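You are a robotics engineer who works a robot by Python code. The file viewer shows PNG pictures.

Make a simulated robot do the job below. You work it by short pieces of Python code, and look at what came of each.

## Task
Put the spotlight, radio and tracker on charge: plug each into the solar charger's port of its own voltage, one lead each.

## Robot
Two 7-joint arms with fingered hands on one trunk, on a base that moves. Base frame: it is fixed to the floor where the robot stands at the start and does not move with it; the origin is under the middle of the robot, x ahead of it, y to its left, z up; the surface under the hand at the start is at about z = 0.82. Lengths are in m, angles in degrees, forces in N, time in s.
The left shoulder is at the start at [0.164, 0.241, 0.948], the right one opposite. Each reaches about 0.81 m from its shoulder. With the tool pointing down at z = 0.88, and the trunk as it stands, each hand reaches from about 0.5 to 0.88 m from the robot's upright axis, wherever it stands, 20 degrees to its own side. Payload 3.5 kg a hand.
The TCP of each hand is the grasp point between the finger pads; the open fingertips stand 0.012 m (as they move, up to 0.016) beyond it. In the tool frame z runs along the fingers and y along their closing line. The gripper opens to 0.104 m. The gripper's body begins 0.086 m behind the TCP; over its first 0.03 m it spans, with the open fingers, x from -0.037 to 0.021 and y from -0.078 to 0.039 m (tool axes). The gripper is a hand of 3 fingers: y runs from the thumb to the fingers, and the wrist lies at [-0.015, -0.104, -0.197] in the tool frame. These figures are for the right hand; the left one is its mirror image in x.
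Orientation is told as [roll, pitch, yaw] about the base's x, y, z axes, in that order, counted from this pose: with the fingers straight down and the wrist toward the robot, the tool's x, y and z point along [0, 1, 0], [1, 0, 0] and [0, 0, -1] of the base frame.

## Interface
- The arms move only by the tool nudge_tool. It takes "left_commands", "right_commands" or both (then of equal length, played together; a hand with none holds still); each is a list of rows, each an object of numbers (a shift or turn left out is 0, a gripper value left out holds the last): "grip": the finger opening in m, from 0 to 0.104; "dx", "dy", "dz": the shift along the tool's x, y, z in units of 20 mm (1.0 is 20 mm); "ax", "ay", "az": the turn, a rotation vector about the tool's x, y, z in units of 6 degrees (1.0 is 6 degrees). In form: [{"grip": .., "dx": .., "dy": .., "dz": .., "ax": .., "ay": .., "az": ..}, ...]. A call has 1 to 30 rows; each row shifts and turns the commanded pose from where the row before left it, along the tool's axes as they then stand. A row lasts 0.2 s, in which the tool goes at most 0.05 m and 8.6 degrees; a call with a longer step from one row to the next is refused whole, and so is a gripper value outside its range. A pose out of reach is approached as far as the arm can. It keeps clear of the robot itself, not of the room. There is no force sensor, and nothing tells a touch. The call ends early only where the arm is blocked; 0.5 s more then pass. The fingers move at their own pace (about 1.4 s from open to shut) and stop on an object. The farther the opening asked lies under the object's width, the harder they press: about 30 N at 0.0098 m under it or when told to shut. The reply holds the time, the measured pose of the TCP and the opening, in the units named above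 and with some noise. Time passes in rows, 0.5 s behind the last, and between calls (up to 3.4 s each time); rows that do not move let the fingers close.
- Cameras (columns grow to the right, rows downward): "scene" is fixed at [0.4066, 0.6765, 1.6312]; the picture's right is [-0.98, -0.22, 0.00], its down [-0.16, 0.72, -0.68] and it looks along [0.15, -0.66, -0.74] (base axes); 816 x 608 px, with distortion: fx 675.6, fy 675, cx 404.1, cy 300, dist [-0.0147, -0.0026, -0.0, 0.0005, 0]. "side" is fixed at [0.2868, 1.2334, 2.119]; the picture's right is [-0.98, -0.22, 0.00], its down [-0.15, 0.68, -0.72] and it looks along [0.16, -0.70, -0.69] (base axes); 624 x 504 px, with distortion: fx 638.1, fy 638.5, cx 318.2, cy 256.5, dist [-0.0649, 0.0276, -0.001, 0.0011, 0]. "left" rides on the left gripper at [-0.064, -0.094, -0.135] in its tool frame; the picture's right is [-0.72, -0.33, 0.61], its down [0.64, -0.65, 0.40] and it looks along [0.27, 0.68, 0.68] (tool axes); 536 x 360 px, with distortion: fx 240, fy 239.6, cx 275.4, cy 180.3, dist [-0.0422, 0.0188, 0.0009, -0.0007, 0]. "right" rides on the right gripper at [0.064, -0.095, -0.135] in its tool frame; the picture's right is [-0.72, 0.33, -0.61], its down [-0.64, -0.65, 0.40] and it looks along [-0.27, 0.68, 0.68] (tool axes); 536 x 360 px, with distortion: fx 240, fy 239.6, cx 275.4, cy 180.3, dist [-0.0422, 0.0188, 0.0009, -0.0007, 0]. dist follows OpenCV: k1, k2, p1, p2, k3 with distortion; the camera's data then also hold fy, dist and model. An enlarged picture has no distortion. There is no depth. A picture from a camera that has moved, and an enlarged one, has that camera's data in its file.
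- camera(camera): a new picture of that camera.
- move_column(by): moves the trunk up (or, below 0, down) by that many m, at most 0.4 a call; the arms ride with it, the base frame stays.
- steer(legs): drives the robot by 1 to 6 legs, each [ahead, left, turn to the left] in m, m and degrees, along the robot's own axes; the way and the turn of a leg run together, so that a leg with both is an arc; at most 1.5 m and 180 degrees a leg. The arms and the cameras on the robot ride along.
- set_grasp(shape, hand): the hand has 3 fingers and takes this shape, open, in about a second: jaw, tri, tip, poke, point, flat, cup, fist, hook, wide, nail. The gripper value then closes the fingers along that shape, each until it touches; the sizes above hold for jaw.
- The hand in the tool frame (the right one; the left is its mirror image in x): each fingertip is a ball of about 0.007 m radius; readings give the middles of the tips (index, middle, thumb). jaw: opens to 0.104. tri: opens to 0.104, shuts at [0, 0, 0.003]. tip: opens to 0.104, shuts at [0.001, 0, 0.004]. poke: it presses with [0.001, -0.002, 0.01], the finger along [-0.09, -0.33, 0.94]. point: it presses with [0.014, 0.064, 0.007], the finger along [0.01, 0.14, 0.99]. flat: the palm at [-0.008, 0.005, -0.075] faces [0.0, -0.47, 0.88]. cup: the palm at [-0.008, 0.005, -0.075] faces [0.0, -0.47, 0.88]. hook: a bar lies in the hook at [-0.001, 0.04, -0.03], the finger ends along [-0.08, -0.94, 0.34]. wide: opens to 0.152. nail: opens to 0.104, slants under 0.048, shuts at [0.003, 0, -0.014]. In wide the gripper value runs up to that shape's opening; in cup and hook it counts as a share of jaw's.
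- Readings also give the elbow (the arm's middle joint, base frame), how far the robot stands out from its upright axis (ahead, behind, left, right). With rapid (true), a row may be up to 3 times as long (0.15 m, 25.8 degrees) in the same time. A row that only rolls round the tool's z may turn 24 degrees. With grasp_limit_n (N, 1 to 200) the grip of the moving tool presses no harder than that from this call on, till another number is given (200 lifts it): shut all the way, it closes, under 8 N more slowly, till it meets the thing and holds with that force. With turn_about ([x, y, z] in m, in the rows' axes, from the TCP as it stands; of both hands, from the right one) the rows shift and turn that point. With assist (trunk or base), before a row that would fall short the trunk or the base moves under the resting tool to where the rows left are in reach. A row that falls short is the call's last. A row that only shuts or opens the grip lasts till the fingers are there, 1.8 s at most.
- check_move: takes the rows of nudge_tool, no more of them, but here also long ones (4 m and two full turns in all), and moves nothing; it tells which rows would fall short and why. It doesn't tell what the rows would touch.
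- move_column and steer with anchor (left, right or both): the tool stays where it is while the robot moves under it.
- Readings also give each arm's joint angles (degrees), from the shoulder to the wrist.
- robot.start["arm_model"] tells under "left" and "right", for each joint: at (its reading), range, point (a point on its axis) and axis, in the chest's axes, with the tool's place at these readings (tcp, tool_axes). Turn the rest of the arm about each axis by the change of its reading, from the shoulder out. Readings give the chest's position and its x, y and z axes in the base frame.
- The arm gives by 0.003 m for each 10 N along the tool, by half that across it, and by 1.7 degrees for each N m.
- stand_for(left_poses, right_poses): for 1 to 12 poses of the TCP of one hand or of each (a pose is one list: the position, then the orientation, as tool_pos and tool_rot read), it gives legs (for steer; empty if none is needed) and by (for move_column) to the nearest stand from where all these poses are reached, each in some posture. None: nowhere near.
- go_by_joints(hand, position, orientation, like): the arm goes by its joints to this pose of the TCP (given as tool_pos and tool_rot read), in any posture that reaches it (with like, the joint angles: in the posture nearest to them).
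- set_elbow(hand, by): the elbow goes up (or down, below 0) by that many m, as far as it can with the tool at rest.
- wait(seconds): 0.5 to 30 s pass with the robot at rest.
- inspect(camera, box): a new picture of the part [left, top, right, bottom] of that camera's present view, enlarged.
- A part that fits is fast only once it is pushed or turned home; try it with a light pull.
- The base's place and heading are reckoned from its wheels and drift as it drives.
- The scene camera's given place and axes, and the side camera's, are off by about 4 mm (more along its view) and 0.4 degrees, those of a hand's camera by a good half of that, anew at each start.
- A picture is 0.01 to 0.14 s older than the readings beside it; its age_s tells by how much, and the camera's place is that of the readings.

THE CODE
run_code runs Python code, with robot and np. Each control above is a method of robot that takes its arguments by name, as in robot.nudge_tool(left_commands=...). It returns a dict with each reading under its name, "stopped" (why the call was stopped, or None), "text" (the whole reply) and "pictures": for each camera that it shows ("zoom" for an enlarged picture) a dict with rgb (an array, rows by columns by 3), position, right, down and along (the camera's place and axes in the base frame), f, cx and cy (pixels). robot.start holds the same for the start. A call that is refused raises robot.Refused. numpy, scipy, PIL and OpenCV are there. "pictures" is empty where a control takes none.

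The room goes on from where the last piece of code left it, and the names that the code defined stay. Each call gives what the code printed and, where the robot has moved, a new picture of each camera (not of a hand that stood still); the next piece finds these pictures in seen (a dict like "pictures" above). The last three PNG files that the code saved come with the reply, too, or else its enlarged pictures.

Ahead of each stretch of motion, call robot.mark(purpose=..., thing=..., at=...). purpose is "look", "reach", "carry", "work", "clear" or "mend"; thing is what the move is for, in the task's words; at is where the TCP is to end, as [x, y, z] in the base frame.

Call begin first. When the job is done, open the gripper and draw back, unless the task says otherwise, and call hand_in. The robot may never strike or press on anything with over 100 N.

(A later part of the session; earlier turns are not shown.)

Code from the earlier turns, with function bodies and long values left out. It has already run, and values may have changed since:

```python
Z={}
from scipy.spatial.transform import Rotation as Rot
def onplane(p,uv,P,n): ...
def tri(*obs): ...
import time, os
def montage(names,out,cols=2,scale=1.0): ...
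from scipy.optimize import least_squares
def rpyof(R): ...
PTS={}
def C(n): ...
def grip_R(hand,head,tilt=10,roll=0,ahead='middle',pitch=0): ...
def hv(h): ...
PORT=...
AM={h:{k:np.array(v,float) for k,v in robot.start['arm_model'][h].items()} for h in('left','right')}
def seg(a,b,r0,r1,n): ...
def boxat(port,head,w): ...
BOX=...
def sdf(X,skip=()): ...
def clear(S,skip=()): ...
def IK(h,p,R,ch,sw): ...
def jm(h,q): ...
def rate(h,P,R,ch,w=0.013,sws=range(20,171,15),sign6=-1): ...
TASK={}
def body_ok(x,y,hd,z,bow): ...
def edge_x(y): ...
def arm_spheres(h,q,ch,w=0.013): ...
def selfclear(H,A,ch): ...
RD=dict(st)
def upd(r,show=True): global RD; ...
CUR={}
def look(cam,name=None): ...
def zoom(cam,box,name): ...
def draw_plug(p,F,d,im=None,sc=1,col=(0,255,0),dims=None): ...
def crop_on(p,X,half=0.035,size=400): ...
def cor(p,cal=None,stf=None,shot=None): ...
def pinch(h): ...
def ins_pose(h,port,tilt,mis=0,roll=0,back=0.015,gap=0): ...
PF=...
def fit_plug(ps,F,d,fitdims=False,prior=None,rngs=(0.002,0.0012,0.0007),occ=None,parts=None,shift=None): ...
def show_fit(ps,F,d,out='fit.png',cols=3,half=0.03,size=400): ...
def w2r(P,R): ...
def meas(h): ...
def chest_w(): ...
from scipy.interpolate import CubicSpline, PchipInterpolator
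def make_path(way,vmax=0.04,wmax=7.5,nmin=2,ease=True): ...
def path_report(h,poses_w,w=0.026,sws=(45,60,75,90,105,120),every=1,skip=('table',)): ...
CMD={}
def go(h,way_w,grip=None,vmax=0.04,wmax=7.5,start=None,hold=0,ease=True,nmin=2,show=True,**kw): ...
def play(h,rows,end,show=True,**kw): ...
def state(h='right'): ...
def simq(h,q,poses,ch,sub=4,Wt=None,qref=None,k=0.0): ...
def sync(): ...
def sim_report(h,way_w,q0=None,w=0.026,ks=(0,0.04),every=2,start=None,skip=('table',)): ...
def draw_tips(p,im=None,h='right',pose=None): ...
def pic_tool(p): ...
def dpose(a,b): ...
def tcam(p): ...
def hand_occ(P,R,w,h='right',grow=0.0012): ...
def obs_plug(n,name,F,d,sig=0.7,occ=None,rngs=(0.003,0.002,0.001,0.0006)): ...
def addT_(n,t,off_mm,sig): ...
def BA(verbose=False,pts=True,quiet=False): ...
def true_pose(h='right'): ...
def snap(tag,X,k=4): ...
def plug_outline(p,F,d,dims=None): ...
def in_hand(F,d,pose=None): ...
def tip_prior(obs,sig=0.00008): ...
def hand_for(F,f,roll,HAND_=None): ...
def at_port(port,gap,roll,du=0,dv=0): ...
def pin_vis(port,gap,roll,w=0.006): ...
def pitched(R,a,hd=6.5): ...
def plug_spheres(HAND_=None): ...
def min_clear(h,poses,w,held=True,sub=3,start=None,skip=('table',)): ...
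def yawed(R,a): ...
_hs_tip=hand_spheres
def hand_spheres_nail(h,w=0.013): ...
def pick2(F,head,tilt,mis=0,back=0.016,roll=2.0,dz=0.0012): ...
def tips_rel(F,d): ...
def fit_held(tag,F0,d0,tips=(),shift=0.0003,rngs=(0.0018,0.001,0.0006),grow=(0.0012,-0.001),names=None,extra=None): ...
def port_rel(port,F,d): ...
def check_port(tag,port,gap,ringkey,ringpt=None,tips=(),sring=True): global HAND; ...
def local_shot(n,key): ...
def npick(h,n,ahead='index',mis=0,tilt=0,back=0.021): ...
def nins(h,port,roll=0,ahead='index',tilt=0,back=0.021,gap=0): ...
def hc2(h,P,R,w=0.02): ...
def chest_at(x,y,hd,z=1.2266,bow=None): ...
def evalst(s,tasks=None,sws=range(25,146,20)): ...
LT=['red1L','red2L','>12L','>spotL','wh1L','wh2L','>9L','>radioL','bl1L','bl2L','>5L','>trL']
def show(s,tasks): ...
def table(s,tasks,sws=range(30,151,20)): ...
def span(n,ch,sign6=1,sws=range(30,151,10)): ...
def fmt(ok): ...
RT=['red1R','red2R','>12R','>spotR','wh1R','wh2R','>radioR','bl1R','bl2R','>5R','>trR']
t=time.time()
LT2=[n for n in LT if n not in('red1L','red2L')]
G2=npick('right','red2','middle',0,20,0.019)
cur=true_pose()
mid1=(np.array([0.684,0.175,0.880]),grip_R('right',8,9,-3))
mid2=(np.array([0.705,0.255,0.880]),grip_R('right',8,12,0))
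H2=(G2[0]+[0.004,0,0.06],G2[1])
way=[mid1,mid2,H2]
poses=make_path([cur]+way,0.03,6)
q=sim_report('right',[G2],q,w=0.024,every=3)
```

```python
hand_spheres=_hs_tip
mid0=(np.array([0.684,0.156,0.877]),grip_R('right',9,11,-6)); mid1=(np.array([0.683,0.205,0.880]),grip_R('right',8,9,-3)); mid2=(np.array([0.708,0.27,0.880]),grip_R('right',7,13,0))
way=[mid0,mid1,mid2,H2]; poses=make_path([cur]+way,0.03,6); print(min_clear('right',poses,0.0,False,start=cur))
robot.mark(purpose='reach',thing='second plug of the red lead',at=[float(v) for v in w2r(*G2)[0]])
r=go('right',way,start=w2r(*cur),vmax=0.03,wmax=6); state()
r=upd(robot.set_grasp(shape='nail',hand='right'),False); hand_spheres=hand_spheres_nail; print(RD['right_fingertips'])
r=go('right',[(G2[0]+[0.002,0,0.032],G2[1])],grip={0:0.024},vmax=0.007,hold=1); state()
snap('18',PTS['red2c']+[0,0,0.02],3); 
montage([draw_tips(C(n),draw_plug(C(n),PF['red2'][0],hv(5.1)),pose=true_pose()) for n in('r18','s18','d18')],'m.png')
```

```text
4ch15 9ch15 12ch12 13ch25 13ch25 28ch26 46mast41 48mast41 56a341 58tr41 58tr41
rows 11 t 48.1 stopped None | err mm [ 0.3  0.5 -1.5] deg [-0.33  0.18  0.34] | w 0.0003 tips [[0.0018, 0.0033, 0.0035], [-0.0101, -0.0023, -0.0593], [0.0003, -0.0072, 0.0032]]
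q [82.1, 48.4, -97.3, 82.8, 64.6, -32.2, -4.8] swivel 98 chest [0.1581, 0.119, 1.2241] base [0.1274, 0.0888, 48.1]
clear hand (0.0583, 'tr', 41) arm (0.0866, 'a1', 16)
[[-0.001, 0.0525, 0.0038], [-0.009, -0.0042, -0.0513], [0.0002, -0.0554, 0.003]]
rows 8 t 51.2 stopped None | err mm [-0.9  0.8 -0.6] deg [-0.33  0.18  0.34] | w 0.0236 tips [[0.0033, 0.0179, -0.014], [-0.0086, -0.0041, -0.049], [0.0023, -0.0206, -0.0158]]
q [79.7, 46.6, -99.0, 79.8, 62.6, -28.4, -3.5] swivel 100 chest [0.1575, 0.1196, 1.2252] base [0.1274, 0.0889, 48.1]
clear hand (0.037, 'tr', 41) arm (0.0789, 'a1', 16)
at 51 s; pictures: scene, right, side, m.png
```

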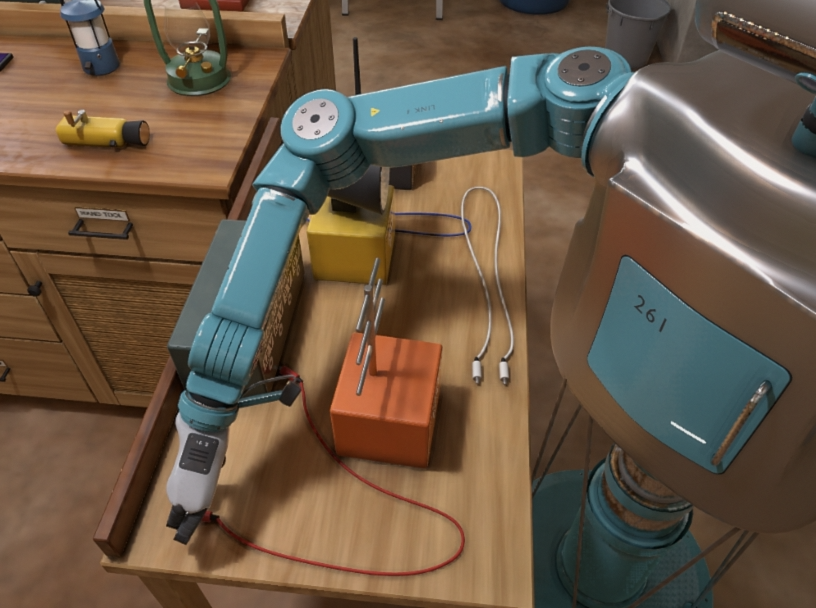

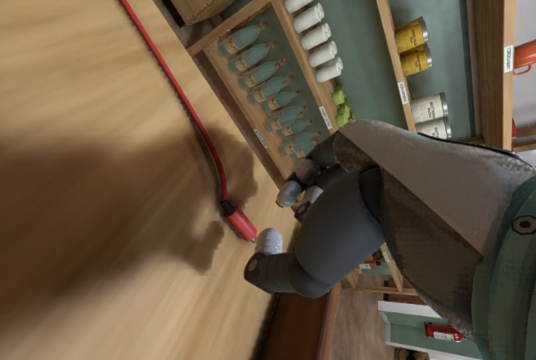

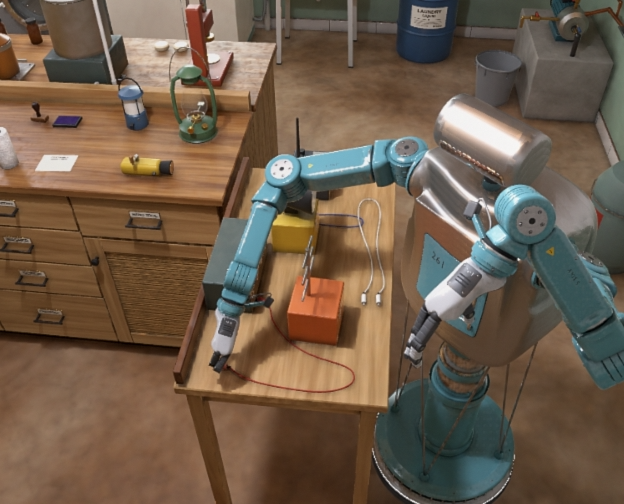

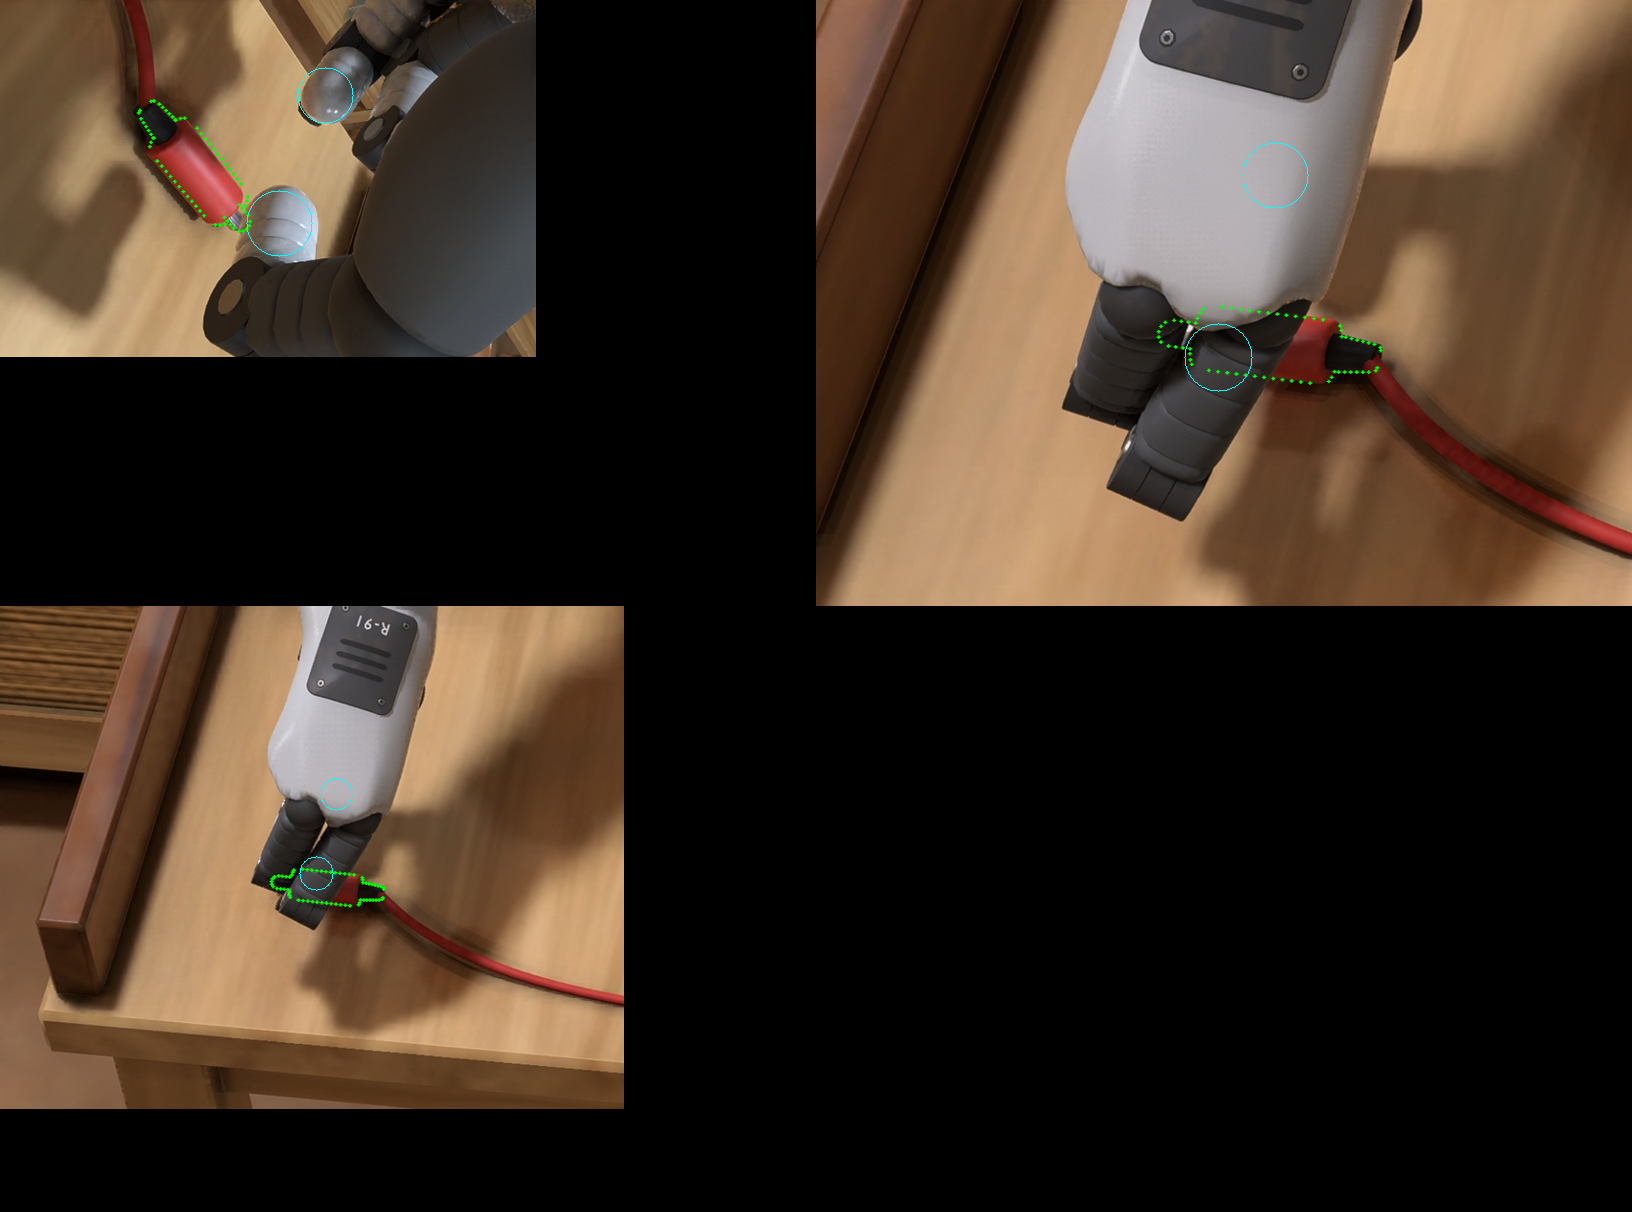

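```python
zoom('right',[255,165,345,225],'r18i'); zoom('right',[235,220,325,300],'r18t')
q=tcam(Z['r18'])
for nm,uv,x in[('thumb IP pin',(231,295),0.0105),('mid DIP pin',(373,129),-0.003)]: print(nm,onplane(q,uv,[x,0,0],[1,0,0]))
P,R=true_pose()
for nm,a,b in[('iPIP front corner',(291,489),(276,303)),('iPIP rear corner',(368,521),(313,324)),('mPIP corner',(246,409),(252,276))]:
    X,e=tri((C('s18'),a),(C('d18'),b)); print(nm,R.T@(X-P),e)
montage(['r18i','r18t'],'m.png',cols=1,scale=1.6)
```

```text
thumb IP pin [ 0.0105 -0.044  -0.0248]
mid DIP pin [-0.003   0.0046 -0.0298]
iPIP front corner [-0.0087  0.056  -0.0387] [0.9, 0.9]
iPIP rear corner [ 0.0074  0.0569 -0.0339] [0.3, 0.3]
mPIP corner [-0.0212  0.0404 -0.0287] [0.1, 0.1]
at 51 s; pictures: m.png
```

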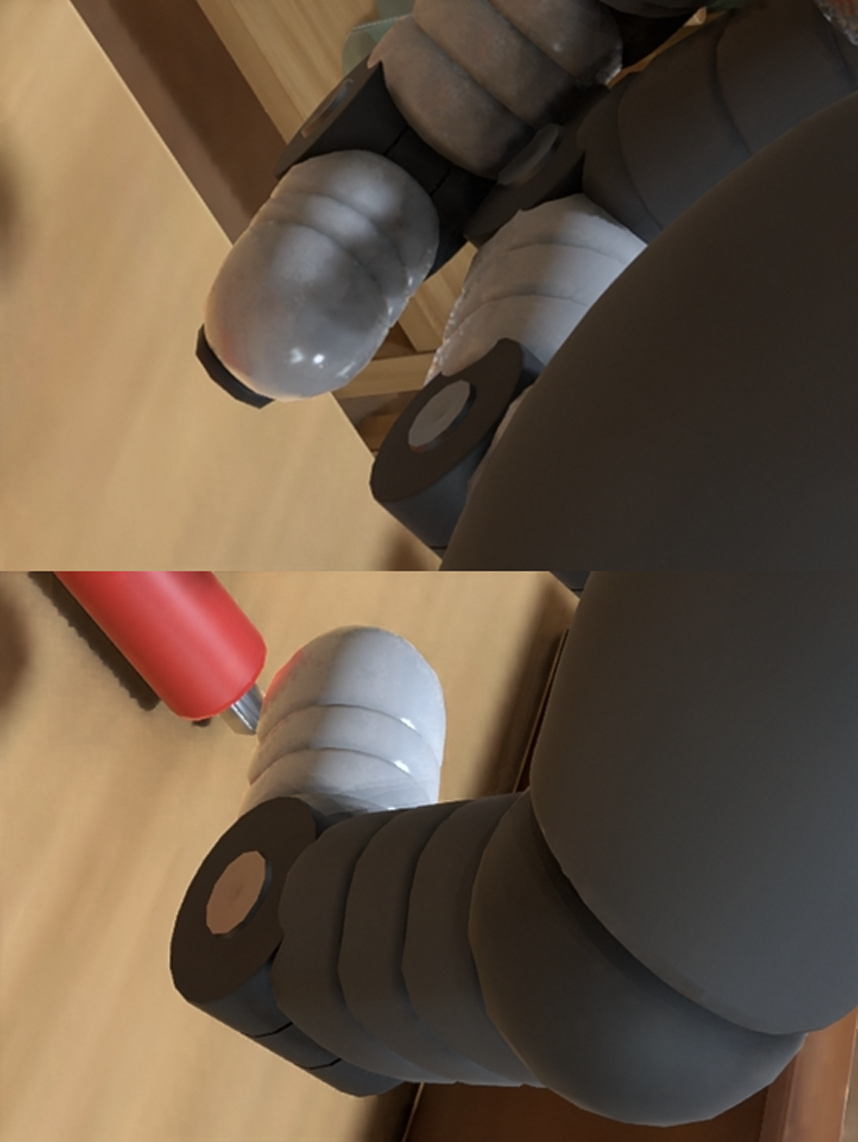

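```python
def hand_spheres_nail(h,w=0.013):
    S=_hs_tip('right',w); g=w/2+0.0075
    if w<0.048:
        u=np.clip((0.048-w)/0.02,0,1); z=0.003-0.017*u
        it=[0.003,g-0.001,z]; iD=[0.004,g+0.0135,z-0.009]; iP=[0.004,0.041+0.4*w,-0.041]; iM=[0.011,0.031,-0.079]
        tt=[0.0023,-g-0.001,z-0.0018]; tI=[0.002,-g-0.0245,z-0.011]; tM=[0.0,-0.036-0.25*w,-0.057]; tb=[-0.003,-0.029,-0.08]
        S[:10]=np.array(seg(it,iD,0.0075,0.009,3)+seg(iD,iP,0.009,0.0095,4)[1:]+seg(iP,iM,0.0095,0.010,5)[1:])
        S[20:28]=np.array(seg(tt,tI,0.0085,0.0095,3)+seg(tI,tM,0.0095,0.012,4)[1:]+seg(tM,tb,0.014,0.016,3)[1:])
    S[41,3]=0.018
    if h=='left': S[:,0]*=-1
    return S
hand_spheres=hand_spheres_nail; PIN=np.array([0.0028,-0.0013,-0.015])
occ=hand_occ(*true_pose(),0.024,grow=0.002)
obs_plug('r18','red2c',PF['red2'][0],hv(5.1),0.7,occ); BA(quiet=True); PF['red2']=(PTS['red2c']+0.01*hv(5.1),5.1); print(PTS['red2c'])
def npick(h,n,ahead='index',mis=0,tilt=0,back=0.021,up=0.0015):
    F,head=PF[n]; R=grip_R(h,head+mis,tilt,0,ahead); G=np.array(F)-back*hv(head); G[2]+=up; return G-R@pinch(h),R
G2=npick('right','red2','middle',0,20,0.018); cur=true_pose(); print(dpose(G2,cur))
r=go('right',[G2],start=w2r(*cur),vmax=0.012,nmin=4)
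look('right'); print('pic-cmd',dpose(w2r(*true_pose()),CMD['right'])); tips_rel(PF['red2'][0],hv(5.1))
r=play('right',[{'grip':0.0}],CMD['right'],grasp_limit_n=5)
snap('19',PTS['red2c']-[0.008,0,0],6); P,R=true_pose(); print('pic-cmd',dpose(w2r(P,R),CMD['right'])); tips_rel(PF['red2'][0],hv(5.1))
im=draw_tips(C('r19'),draw_plug(C('r19'),PF['red2'][0],hv(5.1)),pose=(P,R))
montage([im,draw_plug(crop_on(C('d19'),PTS['red2c'],0.035,400),PF['red2'][0],hv(5.1))],'m.png',scale=1.5)
```

```text
F [0.7459 0.372  0.8255] sd [0.01 0.01 0.01] head 4.8 pitch -0.1 sd [0.3 0.4] n [51]  [1.4 0.2]
stand 1 [-0.15  9.17 -0.22 -0.    0.    0.97] sd [1.01 1.1  0.6  0.04 0.05 0.12]
shot right [0.644 0.258 0.955] [ 0.57  0.32  0.78  0.   -0.01  0.  ]
cost 23.5 dof 151
('wh1tip', 'd_ant', array([-0.07,  0.85]))
('bolt', 'd_ch', array([-0.28,  0.63]))
[0.7356 0.371  0.8256]
[ -0.86   0.44 -35.27   0.35  -0.38  -0.28]
rows 6 t 52.7 stopped None | err mm [ 0.5 -0.   0.2] deg [ 0.4  -0.07 -0.23] | w 0.0245 tips [[0.0019, 0.0192, -0.0136], [-0.0093, -0.0034, -0.0468], [0.0027, -0.0199, -0.0152]]
q [75.0, 44.2, -98.3, 75.6, 57.9, -24.5, -0.8] swivel 100 chest [0.1574, 0.1196, 1.2252] base [0.1274, 0.0889, 48.1]
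pic-cmd [-0.11  1.25  0.2   0.29 -0.06 -0.21]
  tip rel plug: along -16.6 side 21.7 up 0.8
  tip rel plug: along -18.1 side -17.4 up 1.8
rows 1 t 53.6 stopped None | err mm [ 0.5 -0.2  0.7] deg [ 0.4   0.03 -0.23] | w 0.0114 tips [[0.0033, 0.0108, -0.0146], [-0.0093, -0.0034, -0.0468], [0.0031, -0.0142, -0.0153]]
q [75.0, 44.3, -98.3, 75.7, 57.9, -24.5, -0.7] swivel 100 chest [0.1573, 0.1195, 1.2252] base [0.1274, 0.0889, 48.1]
pic-cmd [-0.2   1.02  0.59  0.31 -0.03 -0.25]
  tip rel plug: along -18.4 side 13.1 up 1.6
  tip rel plug: along -18.6 side -11.9 up 2.2
at 54 s; pictures: scene, right, side, m.png
```

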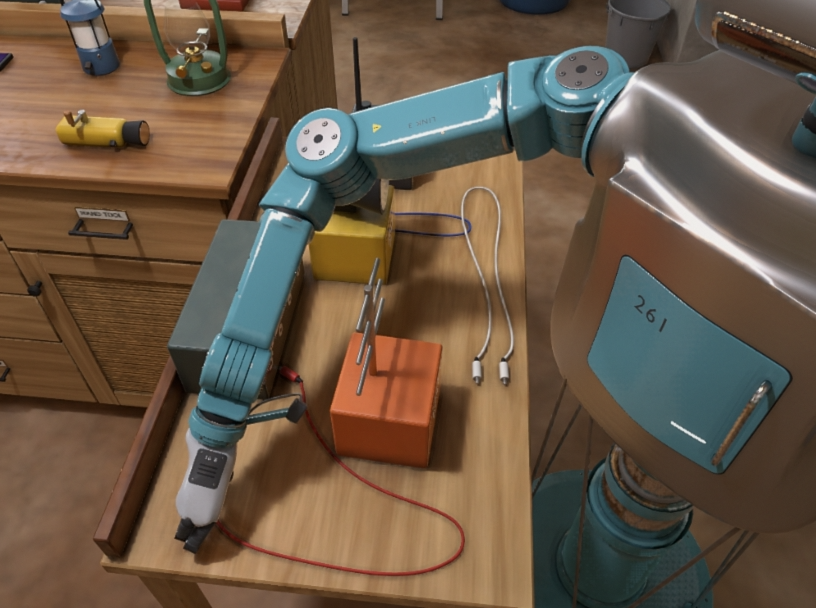

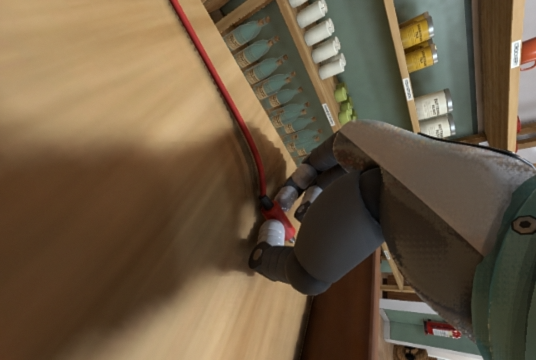

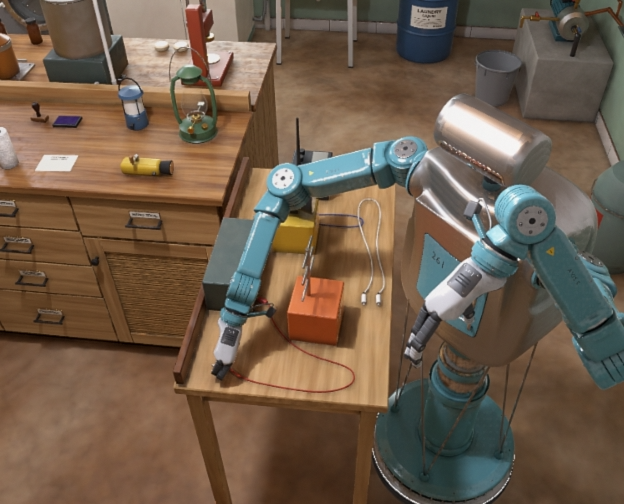

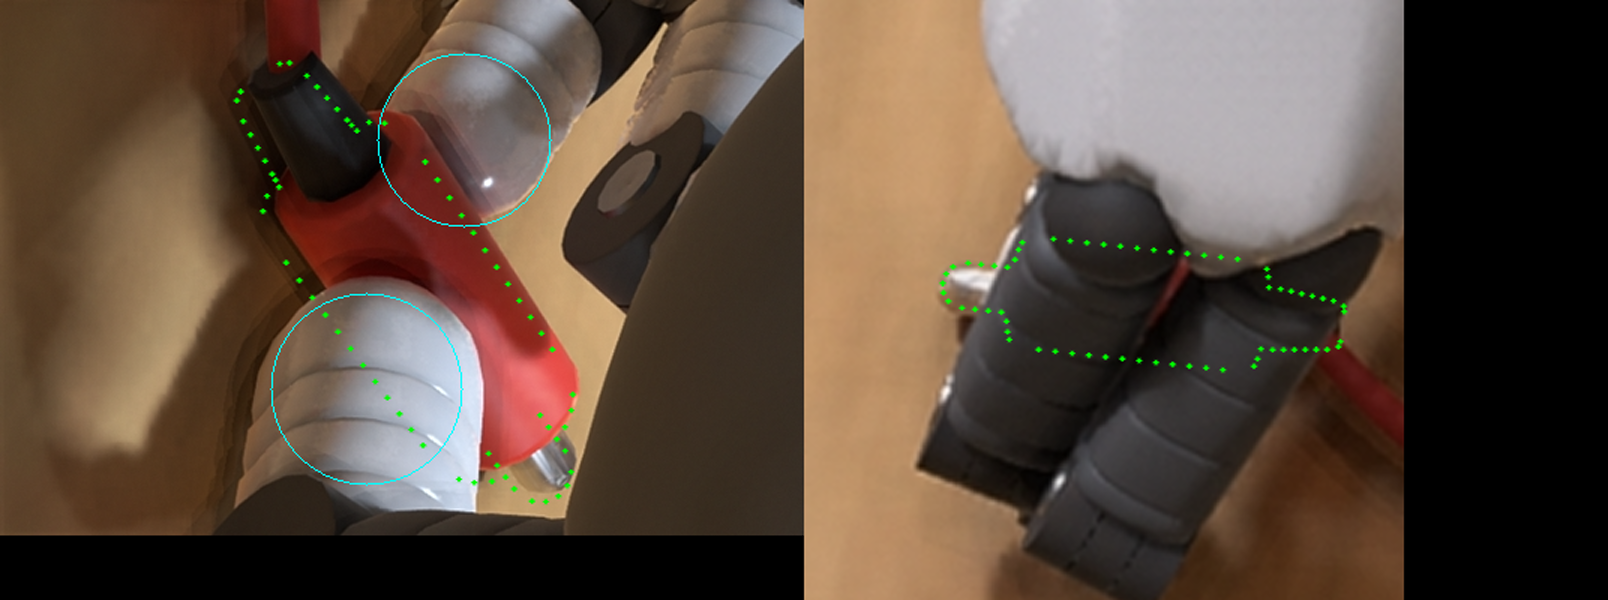

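```python
robot.mark(purpose='carry',thing='second plug of the red lead to the spotlight',at=[float(v) for v in w2r(*ins_pose('right','spot',20,0,0,0.018))[0]])
def fit_own(n,H0,rngs=(0.0018,0.001,0.0006),prior=None,out=None,grow=0.001):
    """plug pose in the tool frame from the hand's own camera alone"""
    q=tcam(Z[n]); tp=np.array(RD[Z[n]['cam']+'_fingertips']); w=np.linalg.norm(tp[0]-tp[2])-0.015; occ=hand_occ(np.zeros(3),np.eye(3),w,Z[n]['cam'],grow=grow)
    mid=(tp[0]+tp[2])/2
    def pr(F,d):
        v=mid-F; e=v-d*(v@d); return np.r_[e[1]/0.0004,e[2]/0.003,(d-H0[1])/0.08]
    F,d,_,qs=fit_plug([q],H0[0],H0[1],occ=occ,rngs=rngs,prior=prior or pr)
    v=mid-F; print('own: F',np.round(F*1000,1),'d',d,'tilt %.1f mis %.1f'%(np.degrees(np.arcsin(d[2])),-np.degrees(np.arcsin(d[1]))),'along %.1f'%(v@d*1000),'off',np.round((v-d*(v@d))*1000,1))
    return (F,d),draw_plug(crop_on(q,F-0.012*d,0.03,500),F,d)
H0=(R.T@(PF['red2'][0]-P+0.001*hv(95)),R.T@hv(5.1)); Ha,ima=fit_own('r19',H0)
L2=(G2[0]+np.array([-0.002,0,0.045]),G2[1])
r=go('right',[L2],vmax=0.009,hold=0)
Xc=PTS['red2c']+[-0.006,0,0.044]; snap('20',Xc,6); P,R=true_pose(); print('pic-cmd',dpose(w2r(P,R),CMD['right']))
Hb,imb=fit_own('r20',Ha); montage([ima,imb],'m.png')
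F,d,HAND=fit_held('20',P+R@Hb[0],R@Hb[1])
```

```text
F [-0.0134 -0.002  -0.0077] sd [0.29 0.51 0.48] head -179.2 pitch 20.7 sd [1.1 1. ] n [36]  
own: F [-13.4  -2.   -7.7] d [-0.9355 -0.0127  0.3531] tilt 20.7 mis 0.7 along -18.1 off [-0.3  0.1 -0.8]
rows 8 t 55.5 stopped None | err mm [ 1.9 -0.5 -0.2] deg [ 0.3  -0.08 -0.23] | w 0.0092 tips [[0.0033, 0.0108, -0.0146], [-0.0095, -0.0032, -0.0535], [0.0023, -0.0138, -0.0153]]
q [79.2, 47.8, -96.8, 82.5, 59.3, -30.3, -0.7] swivel 98 chest [0.1576, 0.1196, 1.2251] base [0.1274, 0.0889, 48.1]
pic-cmd [ 0.46 -0.65  0.22  0.22 -0.08 -0.29]
F [-0.0141 -0.0021 -0.0077] sd [0.23 0.43 0.44] head -178.0 pitch 16.9 sd [0.8 0.8] n [35]  
own: F [-14.1  -2.1  -7.7] d [-0.9563 -0.0341  0.2903] tilt 16.9 mis 2.0 along -18.3 off [-0.6 -0.  -1.9]
F [0.7449 0.3704 0.8713] sd [0.31 0.27 0.33] head 1.4 pitch 4.7 sd [0.2 0.2] n [35, 5, 7]  [-0.1 -0.1 -0.7 -0.2  0.2  0.1]
in hand: F [-14.5  -2.1  -7.6] d [-0.9625 -0.0597  0.2648] tilt 15.4 mis 3.4
  tip along -19.7 off [-1.2 11.7 -1.8]
  tip along -17.5 off [ -0.1 -12.8  -3.1]
at 56 s; pictures: scene, right, side, m.png, fit.png
```

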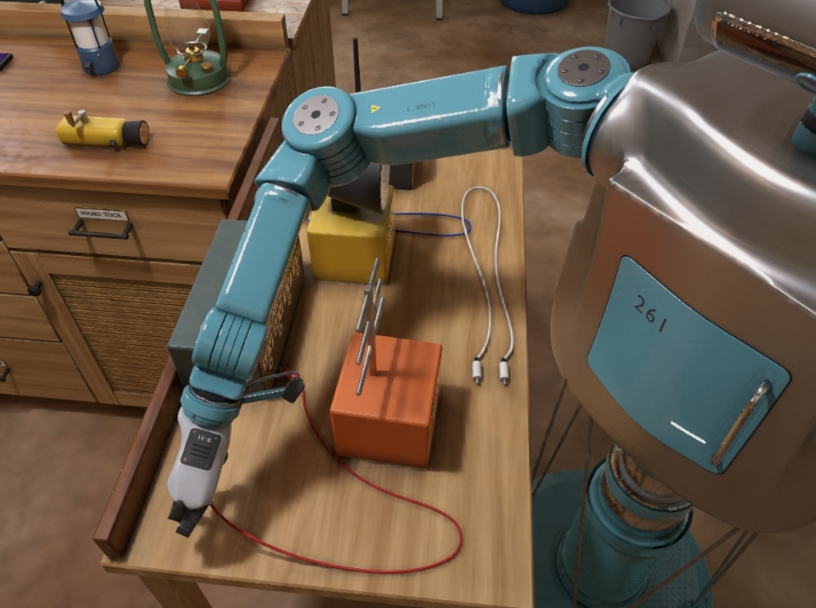

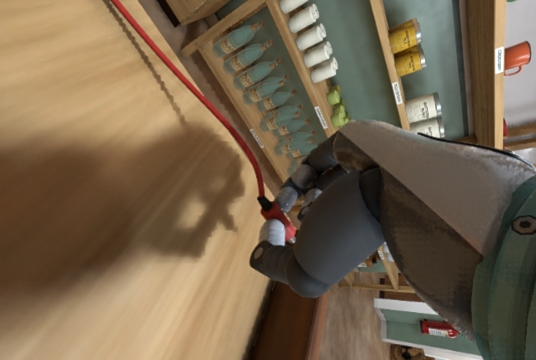

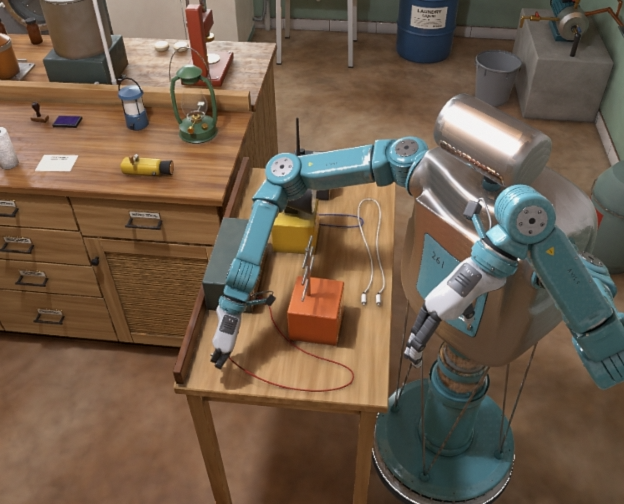

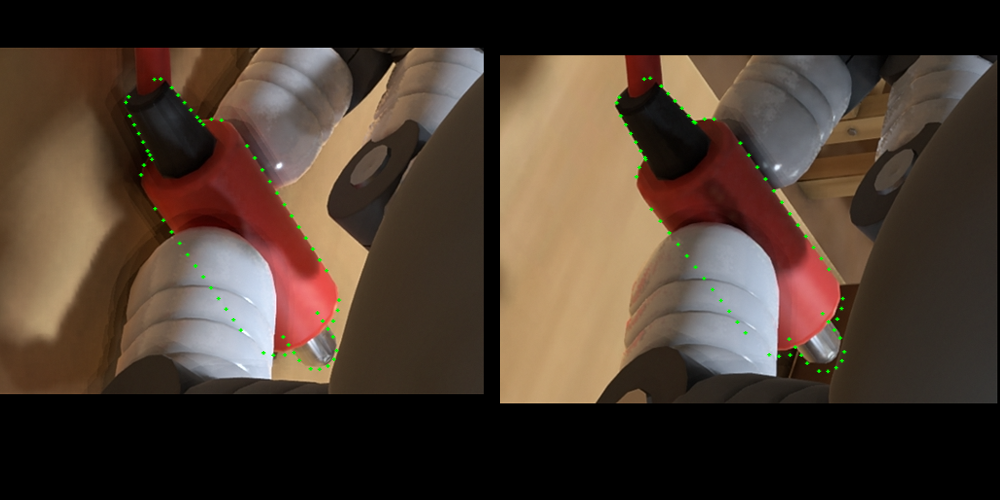

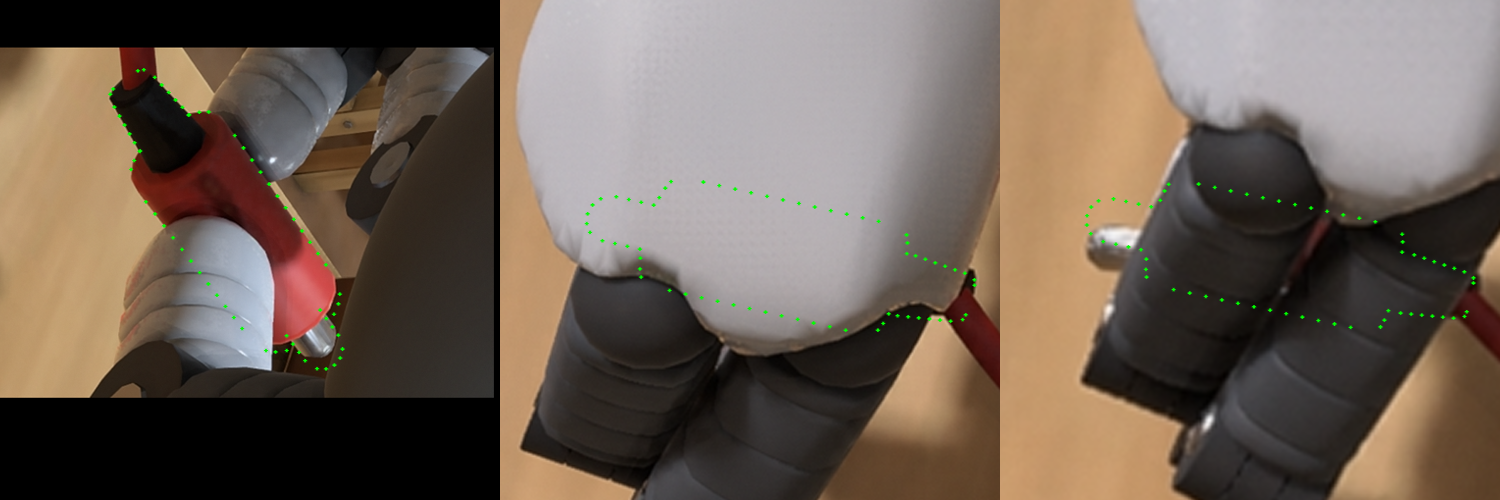

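```python
def own_occ(P,R,tips,h='right'):
    t=np.array(tips[2]); S=np.array(seg(t,t+[0,-0.0235,-0.009],0.0092,0.0105,7)); Hc=S[:,:3]@R.T+P; r=S[:,3]
    def occ(o,X):
        v=X-o; L=np.linalg.norm(v); v=v/L; tt=(Hc-o)@v; return bool((np.linalg.norm(Hc-o-tt[:,None]*v,axis=1)<r).any())
    return occ
def fit_own(n,H0,rngs=(0.0018,0.001,0.0006),tips=None,zsig=0.003):
    q=tcam(Z[n]); tp=np.array(tips or Z[n]['rd'][Z[n]['cam']+'_fingertips']); occ=own_occ(np.zeros(3),np.eye(3),tp); mid=(tp[0]+tp[2])/2
    def pr(F,d):
        v=mid-F; e=v-d*(v@d); return np.r_[(e[1]+0.0005)/0.0005,(e[2]+0.002)/zsig,(d-H0[1])/0.08]
    F,d,_,qs=fit_plug([q],H0[0],H0[1],occ=occ,rngs=rngs,prior=pr)
    v=mid-F; print('own: F',np.round(F*1000,1),'d',d,'tilt %.1f mis %.1f'%(np.degrees(np.arcsin(d[2])),-np.degrees(np.arcsin(d[1]))),'along %.1f'%(v@d*1000),'off',np.round((v-d*(v@d))*1000,1))
    return (F,d),draw_plug(crop_on(q,F-0.012*d,0.03,500),F,d)
def fit_held(tag,F0,d0,tips=(),shift=0.0003,rngs=(0.0018,0.001,0.0006),grow=-0.001,names=None,extra=None,h='right'):
    P,R=true_pose(h); tp_=np.array(RD[h+'_fingertips']); w=max(np.linalg.norm(tp_[0]-tp_[2])-0.015,0.004)
    o1=own_occ(P,R,tp_); o2=hand_occ(P,R,w,h,grow=grow); cam=cor(CUR[h])['position']; occ=lambda o,X: o1(o,X) if np.linalg.norm(o-cam)<0.02 else o2(o,X)
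    ps=[C(n) for n in(names or[h[0]+tag,'s'+tag,'d'+tag])]; tp=tip_prior(list(tips)) if tips else (lambda F,d:np.zeros(1))
    pr=(lambda F,d:np.r_[tp(F,d),extra(F,d)]) if extra else tp
    F,d,_,qs=fit_plug(ps,F0,d0,occ=occ,shift=shift,rngs=rngs,prior=pr); show_fit(qs,F,d,half=0.03,size=500)
    return F,d,in_hand(F,d)
Ha,ima=fit_own('r19',Ha); Hb,imb=fit_own('r20',Ha); montage([ima,imb],'m.png')
cd=crop_on(C('d20'),F-0.011*d,0.03,500)
F,d,HAND=fit_held('20',P+R@Hb[0],R@Hb[1],names=['r20','d20'],tips=[(cd,(108,246))])
```

```text
F [-0.0137 -0.0012 -0.0069] sd [0.25 0.31 0.39] head -179.4 pitch 20.6 sd [0.4 0.4] n [51]  
own: F [-13.7  -1.2  -6.9] d [-0.9358 -0.0091  0.3525] tilt 20.6 mis 0.5 along -18.6 off [-0.5 -0.7 -1.5]
F [-0.0141 -0.0009 -0.0066] sd [0.24 0.31 0.37] head 179.9 pitch 18.6 sd [0.3 0.4] n [48]  
own: F [-14.1  -0.9  -6.6] d [-0.9476  0.0023  0.3194] tilt 18.6 mis -0.1 along -18.7 off [-0.8 -0.6 -2.4]
F [0.7442 0.3726 0.87  ] sd [0.17 0.28 0.39] head 4.5 pitch 2.0 sd [0.2 0.2] n [49, 14]  [-0.2 -1.1  0.1 -0.1]
in hand: F [-13.5   0.2  -6.5] d [-0.9504 -0.0058  0.3111] tilt 18.1 mis 0.3
  tip along -18.6 off [-0.8 10.5 -2.3]
  tip along -17.7 off [ -1.  -14.1  -3.3]
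at 56 s; pictures: m.png, fit.png
```

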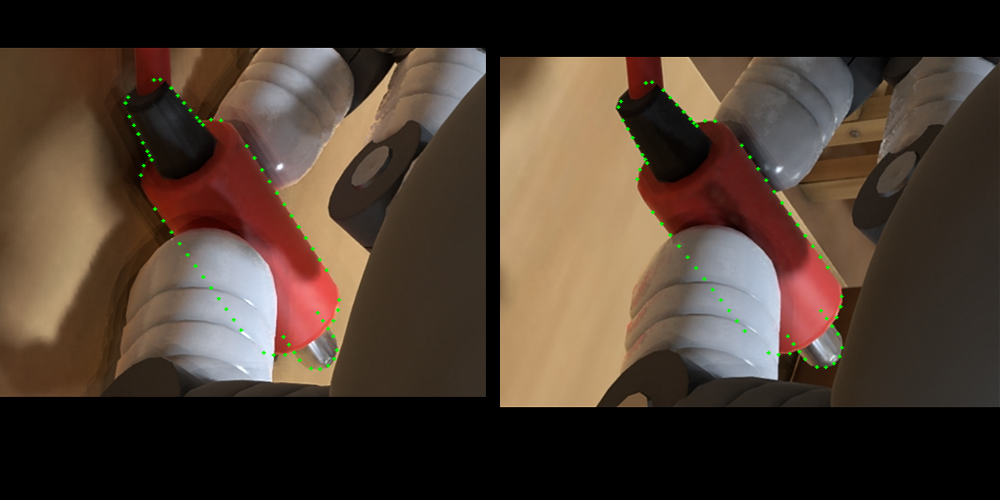

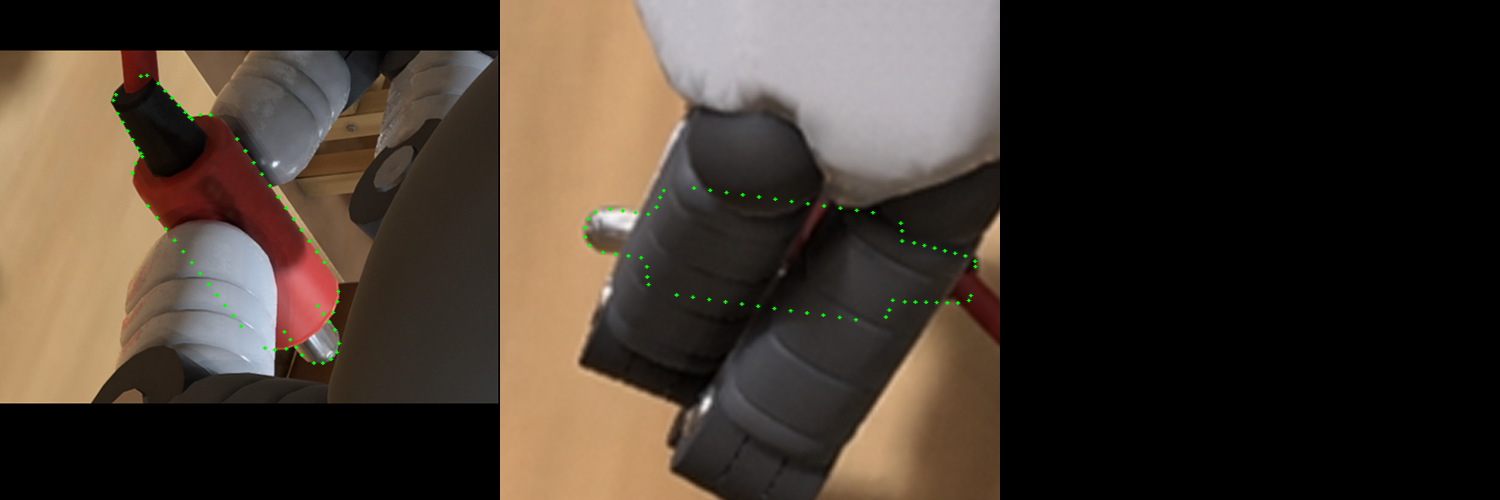

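```python
from scipy.optimize import minimize
HAND=((Hb[0]+HAND[0])/2,(Hb[1]+HAND[1])/np.linalg.norm(Hb[1]+HAND[1]))
BOX['spot']=boxat(*PORT['spot'],0.128); BOX['tr']=boxat(*PORT['tr'],0.128)
def all_d(S,skip=()):
    return np.min(np.array(list(sdf(S[:,:3],skip).values())),axis=0)-S[:,3]
def opt_path(h,start,q0,vias,end,w,held=True,want=0.022,want_arm=0.035,n=18,iters=25,zmin=None,lam=1.0,kk=0.02,ch=None,wantj=12):
    ch=ch or chest_w(); S=hand_spheres(h,w)
    if held: S=np.r_[S,plug_spheres()]
    Rs=start[1]; V0=np.array([np.r_[P,Rot.from_matrix(R@Rs.T).as_rotvec()] for P,R in[start]+vias+[end]])
    sc=np.array([1,1,1,5,5,5.]); s=np.r_[0,np.cumsum(np.linalg.norm(np.diff(V0,axis=0)/sc*np.array([1,1,1,1.4,1.4,1.4]),axis=1))]; u=np.linspace(0,s[-1],n+1)[1:]
    def build(x):
        V=V0.copy(); V[1:-1]+=x.reshape(-1,6)*sc; return V
    d0=all_d(np.c_[S[:,:3]@start[1].T+start[0],S[:,3]],('table',)); d1=all_d(np.c_[S[:,:3]@end[1].T+end[0],S[:,3]],('table',))
    def res(x):
        V=build(x); Y=PchipInterpolator(s,V)(u); poses=[(y[:3],Rot.from_rotvec(y[3:]).as_matrix()@Rs) for y in Y]; r=[]
        X=np.concatenate([np.c_[S[:,:3]@R.T+P,S[:,3]] for P,R in poses]); d=all_d(X,('table',)).reshape(n,-1)
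        wt=np.minimum(want,np.minimum(d0[None]+0.25*u[:,None],d1[None]+0.25*(s[-1]-u)[:,None]))
        r.append(np.maximum(wt-d,0).max(1)*100); r.append(np.maximum((zmin or 0.835)-(X[:,2]-X[:,3]).reshape(n,-1).min(1),0)*100*(u>0.05)*(s[-1]-u>0.05))
        Q=simq(h,q0,poses,ch,sub=1,qref=AM[h]['at'],k=kk); A=[arm_spheres(h,q,ch,w) for q in Q]; da=all_d(np.concatenate([a[1] for a in A])).reshape(n,-1).min(1)
        r.append(np.maximum(want_arm-da,0)*70); r.append(np.maximum(wantj-np.array([jm(h,q) for q in Q]),0)*0.1); r.append(np.maximum(0.03-np.array([selfclear(*a,ch) for a in A]),0)*50)
        Yf=np.r_[V[:1],Y]/sc; r.append(np.diff(Yf,axis=0).ravel()*6*lam); r.append(np.diff(Yf,2,axis=0).ravel()*25*lam)
        return np.concatenate(r)
    o=least_squares(res,np.zeros(6*len(vias)),diff_step=None,x_scale=0.02,max_nfev=iters,jac=lambda x:(lambda r0:np.array([(res(x+e*5e-4)-r0)/5e-4 for e in np.eye(len(x))]).T)(res(x)))
    V=build(o.x); way=[(y[:3],Rot.from_rotvec(y[3:]).as_matrix()@Rs) for y in PchipInterpolator(s,V)(np.linspace(0,s[-1],2*len(vias)+3)[1:])]
    return way
cur=true_pose(); ch=chest_w()
for roll in(-10,0,15,30,45): 
    P,R=at_port('spot',0.0,roll); print(roll,hc2('right',P,R,0.010),pin_vis('spot',0.016,roll),[(r[2],round(r[0]*1000),r[3]) for r in rate('right',P,R,ch,sws=range(50,160,15)) if r[4][1]<110])
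I0=at_port('spot',0.017,10)
vias=[(np.array([0.70,0.24,0.868]),grip_R('right',8,10,0)),(np.array([0.66,0.13,0.868]),grip_R('right',6,16,10)),(np.array([0.58,0.0,0.868]),grip_R('right',6,18,20))]
t=time.time(); way=opt_path('right',cur,RD['right_joint angles'],vias,I0,0.010); print(time.time()-t)
poses=make_path([cur]+way,0.04,7); print(len(poses),min_clear('right',poses,0.010,start=cur)); q=sim_report('right',way,w=0.010,every=2,start=cur); print(np.round(q))
for P,R in way: print(P,rpyof(R))
```

```text
-10 1spot15 ['ooooxO', 'ooooxO'] [(50, 44, 21), (65, 44, 21), (80, 45, 10)]
0 1spot15 ['oooxxO', 'oooxxO'] [(50, 33, 22), (65, 36, 20), (80, 33, 8)]
15 1spot15 ['oooxxO', 'oooxxO'] [(50, 27, 17), (65, 26, 17), (80, 22, 7)]
30 1spot15 ['ooooxO', 'ooooxO'] [(50, 19, 9), (65, 14, 9), (80, 11, 7)]
45 1spot15 ['ooooxO', 'ooooxO'] [(50, 17, 4), (65, 14, 4), (80, 13, 4)]
30.69262433052063
18 42tr41 42tr41 30mast41 24a341 21a241 16a241 18ch44 22ch44 28ch44 26tr7 15tr7 19tr5 29head43 18spot22 -1spot44 -0spot44 5spot44 7spot44
1 [0.7077 0.3446 0.8626] hand 42 tr41  | sw99 c71a1 s268 j49(3) | sw100 c71a1 s268 j48(3)
3 [0.6769 0.277  0.8729] hand 24 a341  | sw101 c49mast s265 j39(4) | sw102 c49mast s265 j39(4)
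5 [0.6707 0.2034 0.8878] hand 17 a241  | sw102 c43a1 s242 j28(4) | sw102 c43a1 s242 j28(4)
7 [0.6669 0.1293 0.9016] hand 36 ch15  | sw103 c50a1 s230 j19(4) | sw103 c50a1 s230 j19(4)
9 [0.6512 0.0606 0.9015] hand 26 tr7  | sw107 c46head s218 j10(4) | sw105 c44head s218 j10(4)
11 [0.603  0.0335 0.8503] hand 29 tr5  | sw121 c29head s183 j4(4) | sw118 c26head s183 j4(4)
13 [ 0.581  -0.0336  0.8422] hand 18 spot22  | sw133 c38head s212 j7(4) | sw131 c38head s212 j7(4)
15 [ 0.5762 -0.1088  0.8473] hand 14 spot15  | sw145 c32head s245 j14(4) | sw146 c33head s245 j14(4)
17 [ 0.5756 -0.1387  0.8508] hand 18 spot15  | sw150 c31head s264 j18(4) | sw151 c30head s264 j18(4)
[  59.  128. -123.  126.    8.    8.   10.]
[0.6956 0.3257 0.8653] [-16.8242   1.5695 101.1476]
[0.6739 0.2593 0.876 ] [-15.0364   4.649  103.1092]
[0.6681 0.1475 0.8988] [-14.714   11.2739  98.5584]
[0.6595 0.0691 0.9085] [-15.911   14.4483  93.4097]
[0.6225 0.0463 0.87  ] [-22.3017   9.2234  90.1901]
[0.591  0.0201 0.8413] [-26.5847   5.1843  89.0182]
[ 0.5802 -0.0433  0.8425] [-24.6253   6.3081  91.1286]
[ 0.5756 -0.1387  0.8508] [-18.3585  10.      96.6023]
at 56 s; pictures: none, as the robot has not moved
```

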